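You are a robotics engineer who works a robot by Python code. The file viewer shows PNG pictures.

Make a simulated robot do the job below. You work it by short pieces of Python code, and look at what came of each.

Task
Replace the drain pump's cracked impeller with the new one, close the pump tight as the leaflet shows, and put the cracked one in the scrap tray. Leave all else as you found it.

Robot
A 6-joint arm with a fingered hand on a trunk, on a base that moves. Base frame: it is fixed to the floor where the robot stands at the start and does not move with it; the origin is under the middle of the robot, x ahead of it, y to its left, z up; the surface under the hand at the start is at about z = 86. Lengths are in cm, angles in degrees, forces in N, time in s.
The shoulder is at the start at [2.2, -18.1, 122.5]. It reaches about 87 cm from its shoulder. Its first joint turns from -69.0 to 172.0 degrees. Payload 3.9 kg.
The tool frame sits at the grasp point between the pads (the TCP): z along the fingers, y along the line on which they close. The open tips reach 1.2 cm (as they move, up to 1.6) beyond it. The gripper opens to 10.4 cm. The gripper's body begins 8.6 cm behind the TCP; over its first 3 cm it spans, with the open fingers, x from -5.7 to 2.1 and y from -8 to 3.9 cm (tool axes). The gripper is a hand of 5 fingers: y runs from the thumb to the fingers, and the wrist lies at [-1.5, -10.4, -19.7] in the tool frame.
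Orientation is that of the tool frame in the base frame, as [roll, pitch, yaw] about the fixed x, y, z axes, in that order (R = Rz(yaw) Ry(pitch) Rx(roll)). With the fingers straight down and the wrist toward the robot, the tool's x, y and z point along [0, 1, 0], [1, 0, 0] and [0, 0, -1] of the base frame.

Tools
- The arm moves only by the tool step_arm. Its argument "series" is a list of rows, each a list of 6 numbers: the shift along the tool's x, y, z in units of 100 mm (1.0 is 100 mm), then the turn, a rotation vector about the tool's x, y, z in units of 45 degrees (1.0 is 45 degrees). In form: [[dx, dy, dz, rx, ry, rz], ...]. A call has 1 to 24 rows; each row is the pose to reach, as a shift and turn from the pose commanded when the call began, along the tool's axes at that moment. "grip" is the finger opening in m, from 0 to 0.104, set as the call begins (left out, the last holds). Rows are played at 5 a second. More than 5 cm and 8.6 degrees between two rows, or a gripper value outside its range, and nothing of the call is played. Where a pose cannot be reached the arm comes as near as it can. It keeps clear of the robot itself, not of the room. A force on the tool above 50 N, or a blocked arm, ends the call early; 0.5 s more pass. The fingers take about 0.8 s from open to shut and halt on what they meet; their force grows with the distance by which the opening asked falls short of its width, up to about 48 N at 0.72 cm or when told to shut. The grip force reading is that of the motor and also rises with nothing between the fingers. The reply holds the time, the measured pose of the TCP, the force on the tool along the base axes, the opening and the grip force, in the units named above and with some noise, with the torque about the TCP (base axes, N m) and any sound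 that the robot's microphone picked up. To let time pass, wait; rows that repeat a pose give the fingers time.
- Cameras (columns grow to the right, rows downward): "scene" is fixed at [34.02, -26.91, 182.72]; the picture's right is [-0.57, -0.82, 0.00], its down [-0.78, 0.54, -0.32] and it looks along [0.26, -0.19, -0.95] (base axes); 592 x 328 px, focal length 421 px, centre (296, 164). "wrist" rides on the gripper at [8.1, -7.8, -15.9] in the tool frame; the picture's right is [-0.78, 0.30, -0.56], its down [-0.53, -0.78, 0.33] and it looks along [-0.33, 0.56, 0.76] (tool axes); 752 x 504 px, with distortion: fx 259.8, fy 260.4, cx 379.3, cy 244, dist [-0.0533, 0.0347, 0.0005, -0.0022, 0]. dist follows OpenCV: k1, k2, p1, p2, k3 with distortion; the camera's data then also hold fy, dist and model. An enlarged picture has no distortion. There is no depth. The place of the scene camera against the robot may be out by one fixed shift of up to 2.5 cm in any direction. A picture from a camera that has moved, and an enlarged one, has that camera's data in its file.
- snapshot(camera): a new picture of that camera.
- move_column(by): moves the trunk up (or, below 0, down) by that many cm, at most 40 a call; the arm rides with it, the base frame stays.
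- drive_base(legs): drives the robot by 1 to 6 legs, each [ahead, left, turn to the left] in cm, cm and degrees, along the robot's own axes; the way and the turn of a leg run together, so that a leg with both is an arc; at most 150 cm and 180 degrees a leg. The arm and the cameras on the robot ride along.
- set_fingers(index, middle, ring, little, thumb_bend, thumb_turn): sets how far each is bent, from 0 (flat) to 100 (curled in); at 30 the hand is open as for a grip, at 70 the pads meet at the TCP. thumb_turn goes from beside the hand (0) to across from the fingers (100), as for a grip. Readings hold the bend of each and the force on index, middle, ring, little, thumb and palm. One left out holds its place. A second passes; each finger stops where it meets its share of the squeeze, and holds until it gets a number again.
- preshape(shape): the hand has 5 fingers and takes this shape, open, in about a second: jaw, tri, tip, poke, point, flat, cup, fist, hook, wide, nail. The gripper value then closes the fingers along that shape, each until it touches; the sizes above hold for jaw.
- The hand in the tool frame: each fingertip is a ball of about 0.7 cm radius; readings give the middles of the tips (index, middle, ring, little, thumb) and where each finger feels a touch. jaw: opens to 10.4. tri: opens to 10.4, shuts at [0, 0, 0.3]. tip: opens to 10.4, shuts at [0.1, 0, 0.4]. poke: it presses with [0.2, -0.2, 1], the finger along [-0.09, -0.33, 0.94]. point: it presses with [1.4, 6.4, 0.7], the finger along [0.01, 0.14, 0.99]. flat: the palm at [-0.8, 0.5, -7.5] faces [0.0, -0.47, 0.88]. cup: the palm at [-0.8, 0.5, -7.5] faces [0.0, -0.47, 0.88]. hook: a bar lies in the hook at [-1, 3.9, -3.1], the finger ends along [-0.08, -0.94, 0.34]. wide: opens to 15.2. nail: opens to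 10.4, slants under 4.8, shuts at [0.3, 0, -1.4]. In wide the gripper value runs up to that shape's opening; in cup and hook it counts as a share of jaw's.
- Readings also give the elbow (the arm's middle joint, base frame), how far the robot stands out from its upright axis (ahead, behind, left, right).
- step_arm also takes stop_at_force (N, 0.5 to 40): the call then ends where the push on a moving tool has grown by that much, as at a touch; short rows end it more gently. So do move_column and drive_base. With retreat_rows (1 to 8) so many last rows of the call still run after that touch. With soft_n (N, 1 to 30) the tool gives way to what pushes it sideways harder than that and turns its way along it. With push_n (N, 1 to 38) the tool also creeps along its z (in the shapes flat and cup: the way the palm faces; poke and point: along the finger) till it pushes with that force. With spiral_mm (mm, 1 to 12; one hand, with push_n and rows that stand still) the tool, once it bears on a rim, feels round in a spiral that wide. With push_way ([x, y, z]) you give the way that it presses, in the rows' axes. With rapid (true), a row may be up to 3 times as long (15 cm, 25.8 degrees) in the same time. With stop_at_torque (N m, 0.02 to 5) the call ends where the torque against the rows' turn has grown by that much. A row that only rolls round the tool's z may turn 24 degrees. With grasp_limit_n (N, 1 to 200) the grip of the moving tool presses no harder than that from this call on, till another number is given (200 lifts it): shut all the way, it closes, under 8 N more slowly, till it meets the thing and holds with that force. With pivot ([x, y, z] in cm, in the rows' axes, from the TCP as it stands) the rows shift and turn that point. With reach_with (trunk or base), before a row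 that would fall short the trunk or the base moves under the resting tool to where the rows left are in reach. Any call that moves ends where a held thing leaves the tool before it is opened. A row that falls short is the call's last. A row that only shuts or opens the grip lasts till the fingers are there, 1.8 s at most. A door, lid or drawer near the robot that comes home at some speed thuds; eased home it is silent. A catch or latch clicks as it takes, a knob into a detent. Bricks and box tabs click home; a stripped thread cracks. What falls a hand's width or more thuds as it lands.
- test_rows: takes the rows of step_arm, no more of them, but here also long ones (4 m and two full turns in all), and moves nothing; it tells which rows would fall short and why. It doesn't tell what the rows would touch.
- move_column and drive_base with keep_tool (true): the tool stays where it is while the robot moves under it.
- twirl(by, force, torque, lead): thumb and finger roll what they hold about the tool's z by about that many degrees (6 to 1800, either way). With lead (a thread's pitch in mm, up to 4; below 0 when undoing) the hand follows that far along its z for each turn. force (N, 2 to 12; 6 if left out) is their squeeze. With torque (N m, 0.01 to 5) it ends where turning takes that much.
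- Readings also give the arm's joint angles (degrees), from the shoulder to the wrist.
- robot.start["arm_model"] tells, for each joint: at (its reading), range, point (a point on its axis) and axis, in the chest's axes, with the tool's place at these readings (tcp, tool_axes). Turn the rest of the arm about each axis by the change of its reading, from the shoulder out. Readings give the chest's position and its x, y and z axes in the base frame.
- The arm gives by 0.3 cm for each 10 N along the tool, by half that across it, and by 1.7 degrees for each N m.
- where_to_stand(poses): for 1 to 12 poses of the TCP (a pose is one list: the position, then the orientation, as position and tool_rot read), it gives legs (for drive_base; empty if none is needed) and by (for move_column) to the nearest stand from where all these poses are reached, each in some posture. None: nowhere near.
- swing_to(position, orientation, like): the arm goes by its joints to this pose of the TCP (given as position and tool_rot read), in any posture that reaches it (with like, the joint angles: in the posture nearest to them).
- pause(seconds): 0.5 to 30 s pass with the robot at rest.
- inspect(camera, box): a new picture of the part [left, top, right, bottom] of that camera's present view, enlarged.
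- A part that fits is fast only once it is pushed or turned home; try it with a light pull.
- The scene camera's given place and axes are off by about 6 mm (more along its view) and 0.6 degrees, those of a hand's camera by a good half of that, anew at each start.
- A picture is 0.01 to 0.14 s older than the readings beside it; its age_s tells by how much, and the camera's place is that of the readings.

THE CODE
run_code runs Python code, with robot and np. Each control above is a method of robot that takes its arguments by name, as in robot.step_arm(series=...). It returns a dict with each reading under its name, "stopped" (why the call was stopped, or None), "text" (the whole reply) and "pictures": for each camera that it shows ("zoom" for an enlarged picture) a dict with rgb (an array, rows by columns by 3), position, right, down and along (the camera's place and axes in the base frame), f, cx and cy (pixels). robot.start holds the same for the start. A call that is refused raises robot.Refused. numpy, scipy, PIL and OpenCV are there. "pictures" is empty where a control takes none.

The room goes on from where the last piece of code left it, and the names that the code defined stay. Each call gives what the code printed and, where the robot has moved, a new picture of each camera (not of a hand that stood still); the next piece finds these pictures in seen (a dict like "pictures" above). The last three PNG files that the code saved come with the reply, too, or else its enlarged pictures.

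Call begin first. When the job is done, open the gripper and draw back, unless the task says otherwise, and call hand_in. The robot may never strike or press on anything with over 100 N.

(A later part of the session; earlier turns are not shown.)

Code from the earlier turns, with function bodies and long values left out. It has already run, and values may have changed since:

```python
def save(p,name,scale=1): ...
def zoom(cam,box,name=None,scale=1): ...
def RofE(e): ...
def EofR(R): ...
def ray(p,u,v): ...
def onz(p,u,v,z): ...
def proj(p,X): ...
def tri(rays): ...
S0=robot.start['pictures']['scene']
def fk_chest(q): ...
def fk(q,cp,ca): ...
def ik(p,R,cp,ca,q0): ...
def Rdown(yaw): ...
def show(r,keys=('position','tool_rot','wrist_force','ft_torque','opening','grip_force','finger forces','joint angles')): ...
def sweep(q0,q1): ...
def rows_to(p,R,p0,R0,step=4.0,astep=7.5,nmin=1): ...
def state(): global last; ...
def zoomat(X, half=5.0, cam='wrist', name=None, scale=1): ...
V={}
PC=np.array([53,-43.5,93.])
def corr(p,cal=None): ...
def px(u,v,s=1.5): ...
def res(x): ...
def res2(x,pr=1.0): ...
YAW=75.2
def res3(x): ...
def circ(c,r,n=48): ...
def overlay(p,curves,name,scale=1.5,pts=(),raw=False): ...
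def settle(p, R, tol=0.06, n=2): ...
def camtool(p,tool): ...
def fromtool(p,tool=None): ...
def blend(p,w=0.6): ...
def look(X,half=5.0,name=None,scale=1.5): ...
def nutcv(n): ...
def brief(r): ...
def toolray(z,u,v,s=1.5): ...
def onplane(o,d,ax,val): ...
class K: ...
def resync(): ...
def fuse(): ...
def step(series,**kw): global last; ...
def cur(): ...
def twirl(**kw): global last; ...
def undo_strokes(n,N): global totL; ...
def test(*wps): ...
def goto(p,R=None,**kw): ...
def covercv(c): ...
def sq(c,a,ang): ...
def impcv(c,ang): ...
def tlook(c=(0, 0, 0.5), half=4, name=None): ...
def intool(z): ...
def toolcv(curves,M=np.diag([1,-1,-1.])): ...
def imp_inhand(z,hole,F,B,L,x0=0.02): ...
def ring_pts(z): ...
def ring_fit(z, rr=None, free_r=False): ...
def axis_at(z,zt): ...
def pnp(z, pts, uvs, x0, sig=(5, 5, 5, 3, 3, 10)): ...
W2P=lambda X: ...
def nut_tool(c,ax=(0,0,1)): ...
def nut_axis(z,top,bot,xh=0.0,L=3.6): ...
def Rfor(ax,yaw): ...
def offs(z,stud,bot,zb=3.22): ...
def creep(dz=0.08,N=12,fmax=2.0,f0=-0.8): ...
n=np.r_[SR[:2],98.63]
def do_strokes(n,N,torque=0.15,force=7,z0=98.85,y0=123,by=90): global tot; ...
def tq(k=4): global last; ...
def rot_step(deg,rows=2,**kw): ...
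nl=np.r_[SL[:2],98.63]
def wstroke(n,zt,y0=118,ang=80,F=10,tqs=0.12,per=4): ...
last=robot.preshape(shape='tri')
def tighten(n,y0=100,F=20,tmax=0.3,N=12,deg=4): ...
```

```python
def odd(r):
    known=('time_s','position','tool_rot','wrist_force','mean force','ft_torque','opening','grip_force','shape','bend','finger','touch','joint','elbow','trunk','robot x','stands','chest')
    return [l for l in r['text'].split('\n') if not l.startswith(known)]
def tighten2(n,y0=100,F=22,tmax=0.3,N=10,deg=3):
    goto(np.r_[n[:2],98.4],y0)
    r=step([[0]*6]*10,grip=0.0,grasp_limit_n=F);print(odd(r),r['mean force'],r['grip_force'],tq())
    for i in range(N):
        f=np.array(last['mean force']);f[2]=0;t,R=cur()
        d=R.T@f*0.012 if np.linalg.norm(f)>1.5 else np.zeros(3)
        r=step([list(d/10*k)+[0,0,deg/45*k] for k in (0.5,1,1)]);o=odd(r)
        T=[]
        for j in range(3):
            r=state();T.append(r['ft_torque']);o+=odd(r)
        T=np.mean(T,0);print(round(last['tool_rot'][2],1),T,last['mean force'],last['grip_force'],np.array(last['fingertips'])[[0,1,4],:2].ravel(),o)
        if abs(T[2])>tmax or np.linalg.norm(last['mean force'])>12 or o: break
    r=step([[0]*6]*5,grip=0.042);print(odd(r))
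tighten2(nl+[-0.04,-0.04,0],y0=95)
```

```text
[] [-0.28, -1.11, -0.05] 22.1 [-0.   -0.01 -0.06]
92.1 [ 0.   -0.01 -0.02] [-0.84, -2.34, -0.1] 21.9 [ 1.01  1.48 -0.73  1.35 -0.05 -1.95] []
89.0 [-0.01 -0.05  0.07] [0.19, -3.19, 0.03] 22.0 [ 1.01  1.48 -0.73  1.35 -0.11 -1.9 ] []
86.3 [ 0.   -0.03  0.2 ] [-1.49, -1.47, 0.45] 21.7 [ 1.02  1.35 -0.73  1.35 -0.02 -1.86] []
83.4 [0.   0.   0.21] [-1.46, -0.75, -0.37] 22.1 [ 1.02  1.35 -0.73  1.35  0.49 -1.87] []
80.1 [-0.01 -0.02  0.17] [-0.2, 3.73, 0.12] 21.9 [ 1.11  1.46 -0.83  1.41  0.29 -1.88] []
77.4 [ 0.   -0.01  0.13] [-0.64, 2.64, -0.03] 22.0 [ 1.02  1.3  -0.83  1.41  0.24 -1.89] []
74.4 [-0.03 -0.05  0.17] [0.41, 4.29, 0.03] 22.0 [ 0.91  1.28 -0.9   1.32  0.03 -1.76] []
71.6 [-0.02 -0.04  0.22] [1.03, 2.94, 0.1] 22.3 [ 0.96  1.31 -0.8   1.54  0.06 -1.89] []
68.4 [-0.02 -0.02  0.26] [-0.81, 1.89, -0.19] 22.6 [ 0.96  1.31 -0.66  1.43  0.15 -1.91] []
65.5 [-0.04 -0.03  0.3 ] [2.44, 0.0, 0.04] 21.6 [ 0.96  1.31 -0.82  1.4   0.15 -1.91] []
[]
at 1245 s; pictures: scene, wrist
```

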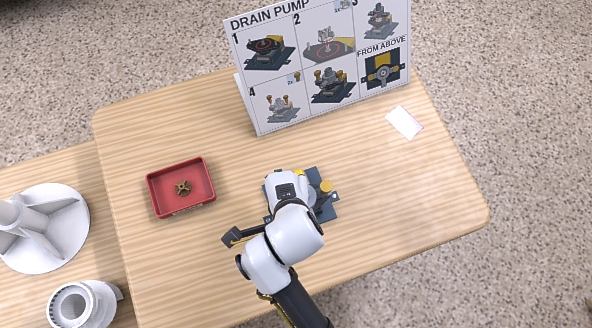

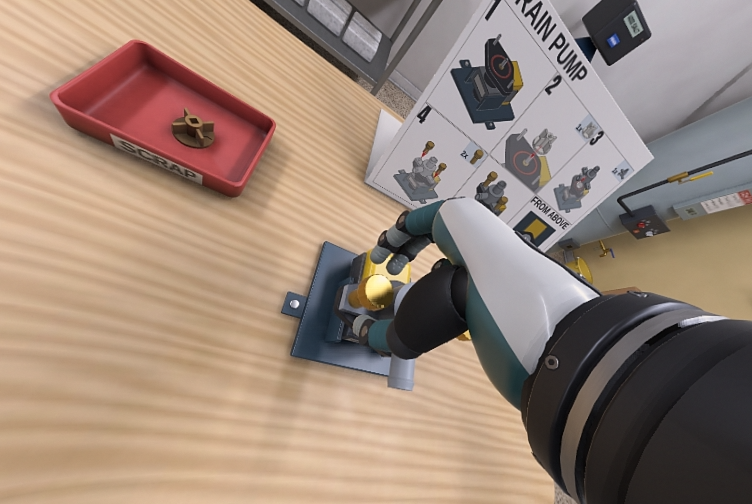

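```python
t,R=cur();goto([t[0],t[1],104.5],YAW,step_cm=2);goto(np.r_[n[:2],104.5],100);goto(np.r_[n[:2],101],100)
goto(np.r_[n[:2],98.4],100,step_cm=0.8,stop_at_force=4)
tighten2(n,y0=100,tmax=0.25,N=5)
t,R=cur();goto([t[0],t[1],105],90,step_cm=2)
goto(V['b']['tool'][0],V['b']['tool'][1])
z=look(PC,11,'a.png');V['fin']=z
save(V['b'],'b.png',1.5)
```

```text
[] [-0.6, 0.35, -0.05] 22.0 [ 0.02 -0.01  0.03]
97.1 [-0.02 -0.01  0.11] [-3.04, -0.08, 0.05] 22.2 [ 0.89  1.37 -0.84  1.5   0.02 -1.8 ] []
94.5 [0.02 0.01 0.2 ] [-2.23, 0.38, -0.49] 22.5 [ 0.89  1.37 -1.01  1.48 -0.1  -1.78] []
91.6 [-0.01 -0.    0.27] [-1.41, -1.08, -0.38] 21.9 [ 1.02  1.41 -1.01  1.48 -0.1  -1.78] []
[]
at 1269 s; pictures: scene, wrist, a.png, b.png
```

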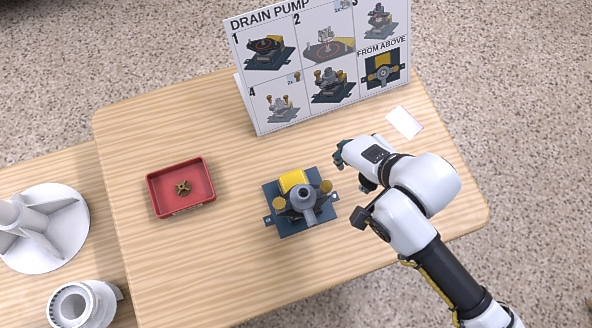

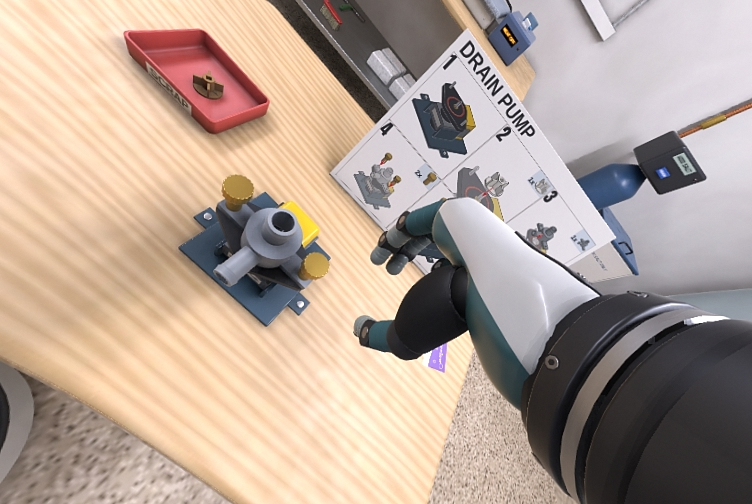

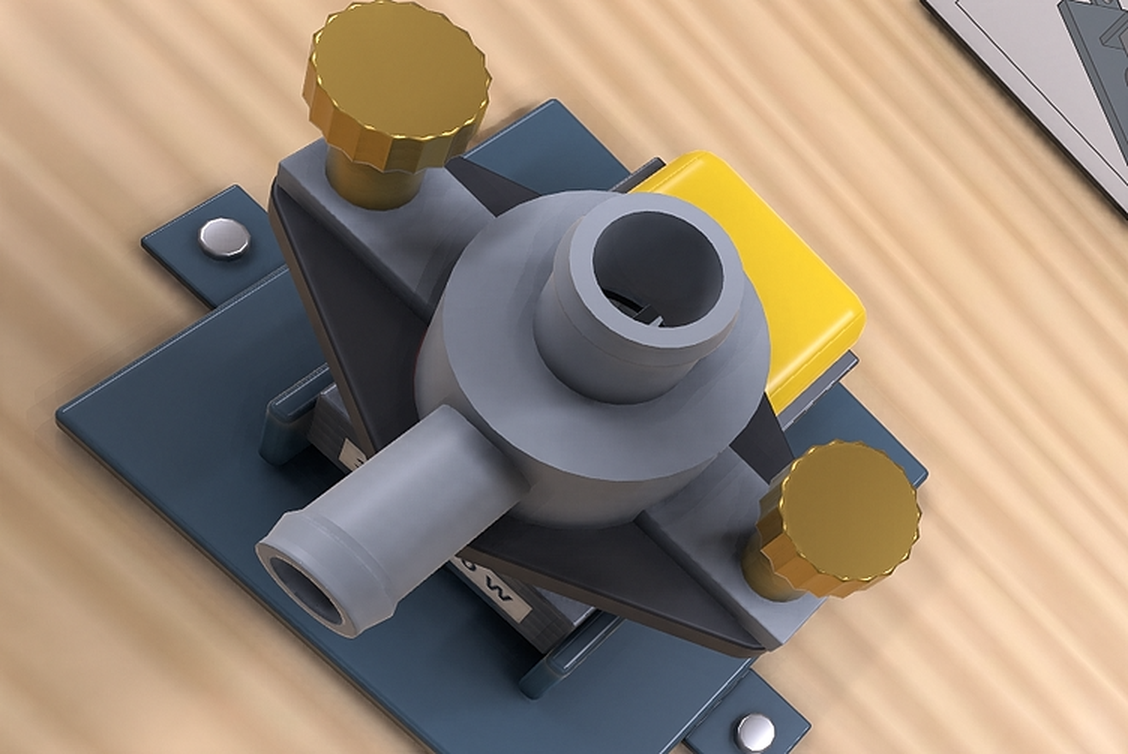

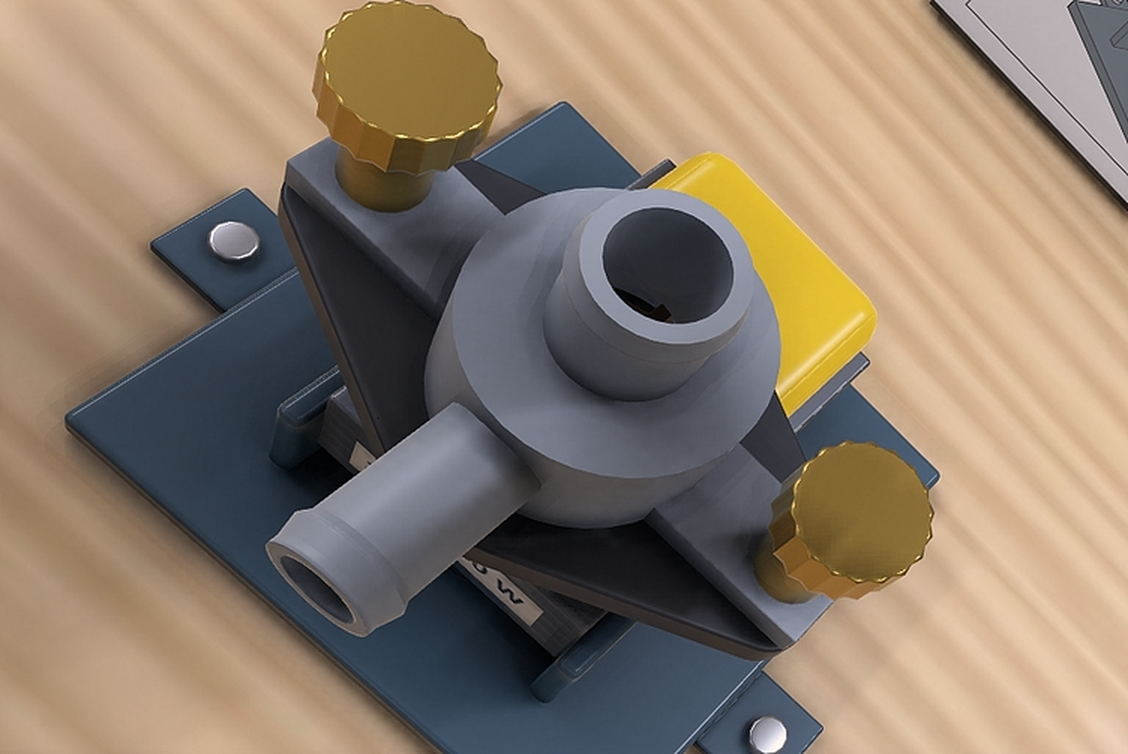

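```python
goto([48,-46,112],62)
state()
zoom('wrist',[270,0,550,190],'a.png',1.5)
zoom('wrist',[275,140,395,222],'b.png',1.5)
last=robot.preshape(shape='jaw');r=step([[0]*6]*3,grip=0.104)
print(test(([42,-42,112],75)))
goto([42,-42,112],75);brief(last)
zoom('scene',[130,120,440,300],'c.png',2)
```

```text
would fall short: row 1 (row 1: the arm can't take that pose from this posture; short by 2.2 cm and 4.0 degrees; the last pose is in reach with the trunk moved by -15.0 cm; with reach_with the robot looks for a place from which the rows are in reach)
off by [ 1.88 -1.24 -0.08]
time_s: 1274.5 | position: [43.88, -43.24, 111.92] | tool_rot: [-180.0, 0.1, 70.8] | wrist_force: [-0.3, -0.1, -0.3] | ft_torque: [-0.01, 0.0, -0.02] | opening: 10.37 | grip_force: 0.1 | finger forces: [0.1, 0.0, 0.1, 0.0, 0.1, 0.0] | fingertips: [[0.56, 5.8, 0.28], [-1.02, 5.89, 0.4], [-2.67, 5.94, -0.01], [-4.31, 5.7, -1.92], [-0.03, -5.93, 0.21]] | joint angles: [3.6, 76.7, 0.0, 124.6, 51.1, -77.9, 53.8] | out of reach, approached as far as the arm can: row 3 (row 3: the arm can't take that pose from this posture; short by 2.3 cm and 4.0 degrees)
Traceback (most recent call last):
  File "code92", line 7, in <module>
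    goto([42,-42,112],75);brief(last)
    ~~~~^^^^^^^^^^^^^^^^^
  File "code39", line 5, in goto
    if 'out of reach' in r['text']: raise RuntimeError('short: '+r['text'][-300:])
                                    ^^^^^^^^^^^^^^^^^^^^^^^^^^^^^^^^^^^^^^^^^^^^^^
RuntimeError: short: ees)
joints allow a turn about the tool's z of: [20.0, 0.0]
trunk travel left (down, up): [-41.6, 4.1]
robot x, y, heading: [0.25, -0.06, -0.2]
stands out: [51.0, 28.4, 28.4, 58.3]
chest position: [-2.85, -0.46, 131.31]
chest axes: [[1.0, 0.0001, -0.0055], [0.0, 1.0, 0.0039], [0.0055, -0.0039, 1.0]]
at 1274 s; pictures: scene, wrist, a.png, b.png
```

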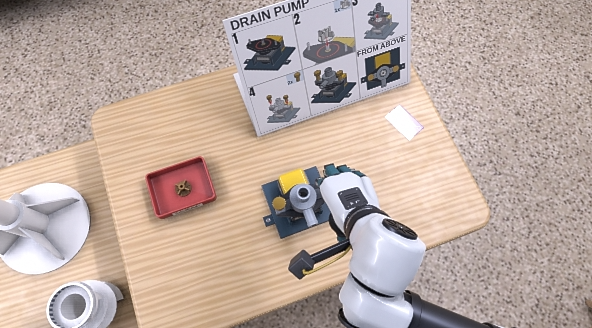

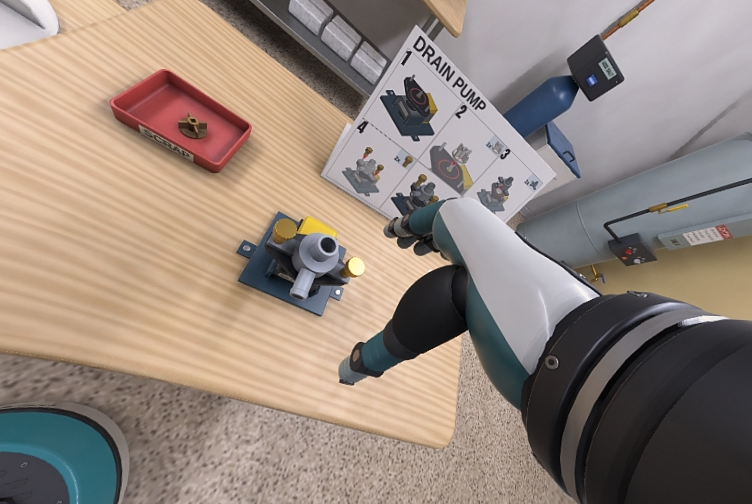

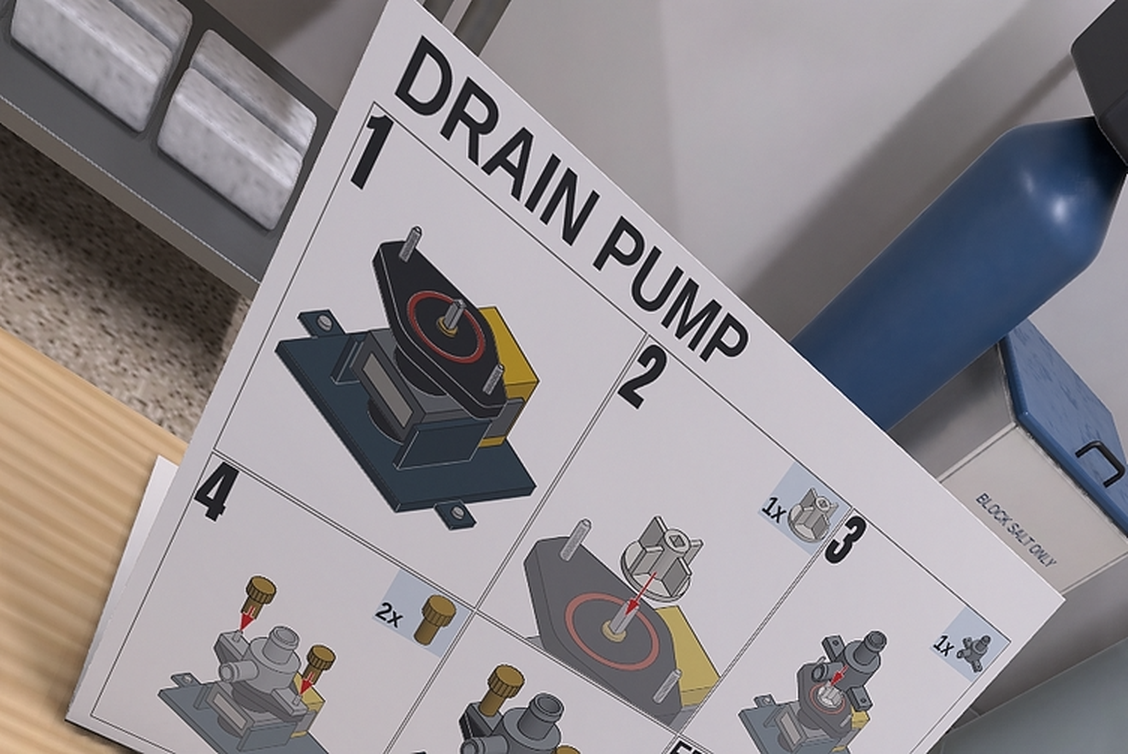

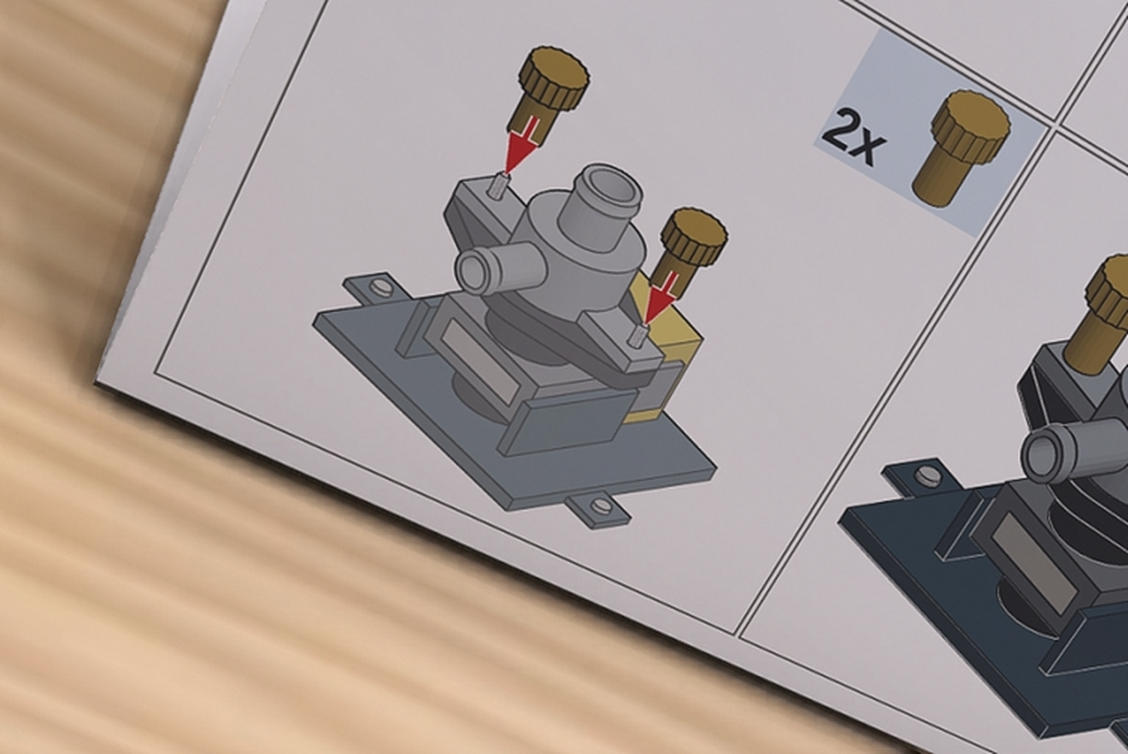

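```python
resync();last=robot.move_column(by=3);brief(last)
zoom('scene',[130,120,440,300],'c.png',2)
save(np.hstack([S0['rgb'],robot.snapshot(camera='scene')['pictures']['scene']['rgb']]),'d.png')
```

```text
time_s: 1275.6 | position: [43.76, -43.4, 114.99] | tool_rot: [-180.0, 0.1, 70.8] | wrist_force: [0.4, 0.3, -0.2] | ft_torque: [0.01, 0.01, -0.02] | opening: 10.37 | grip_force: 0.2 | finger forces: [0.1, 0.0, 0.1, 0.0, 0.0, 0.0] | fingertips: [[0.56, 5.8, 0.28], [-1.02, 5.89, 0.4], [-2.67, 5.94, -0.01], [-4.31, 5.7, -1.92], [-0.03, -5.93, 0.21]] | joint angles: [4.2, 76.0, 0.0, 124.6, 51.0, -78.8, 53.2]
at 1276 s; pictures: scene, wrist, c.png, d.png
```

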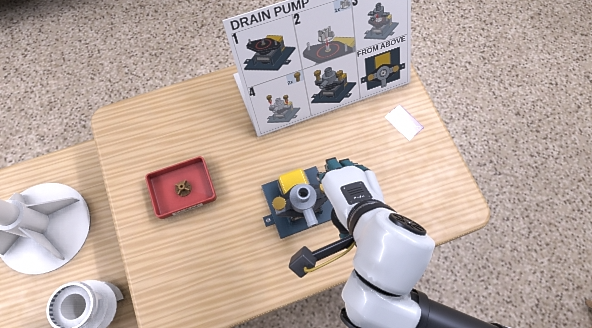

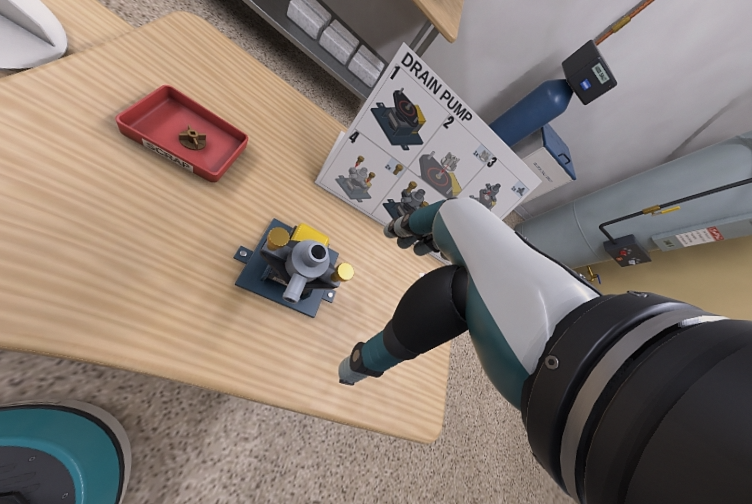

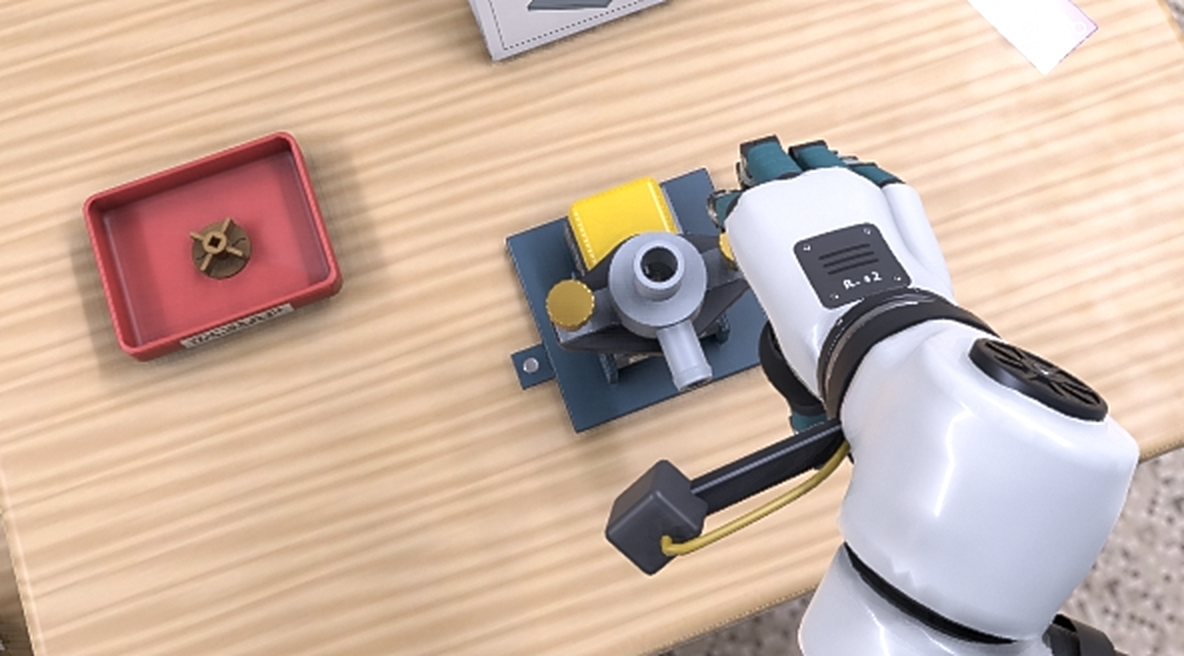

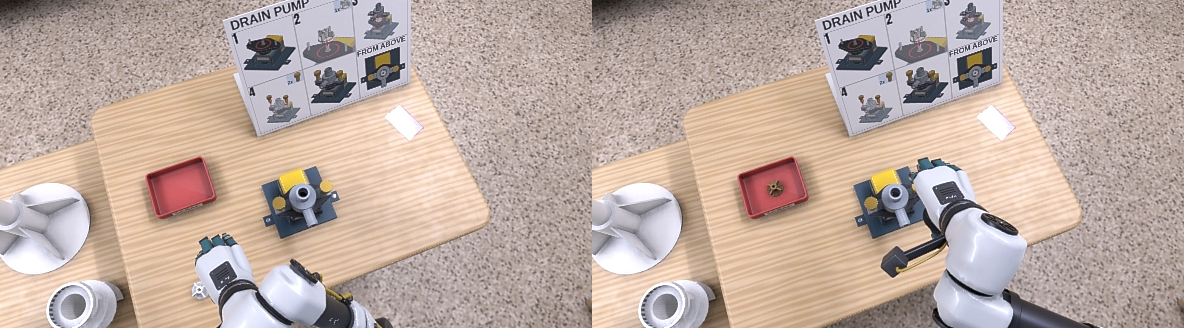

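Request:
hand_in()

```text
Handed in.
```

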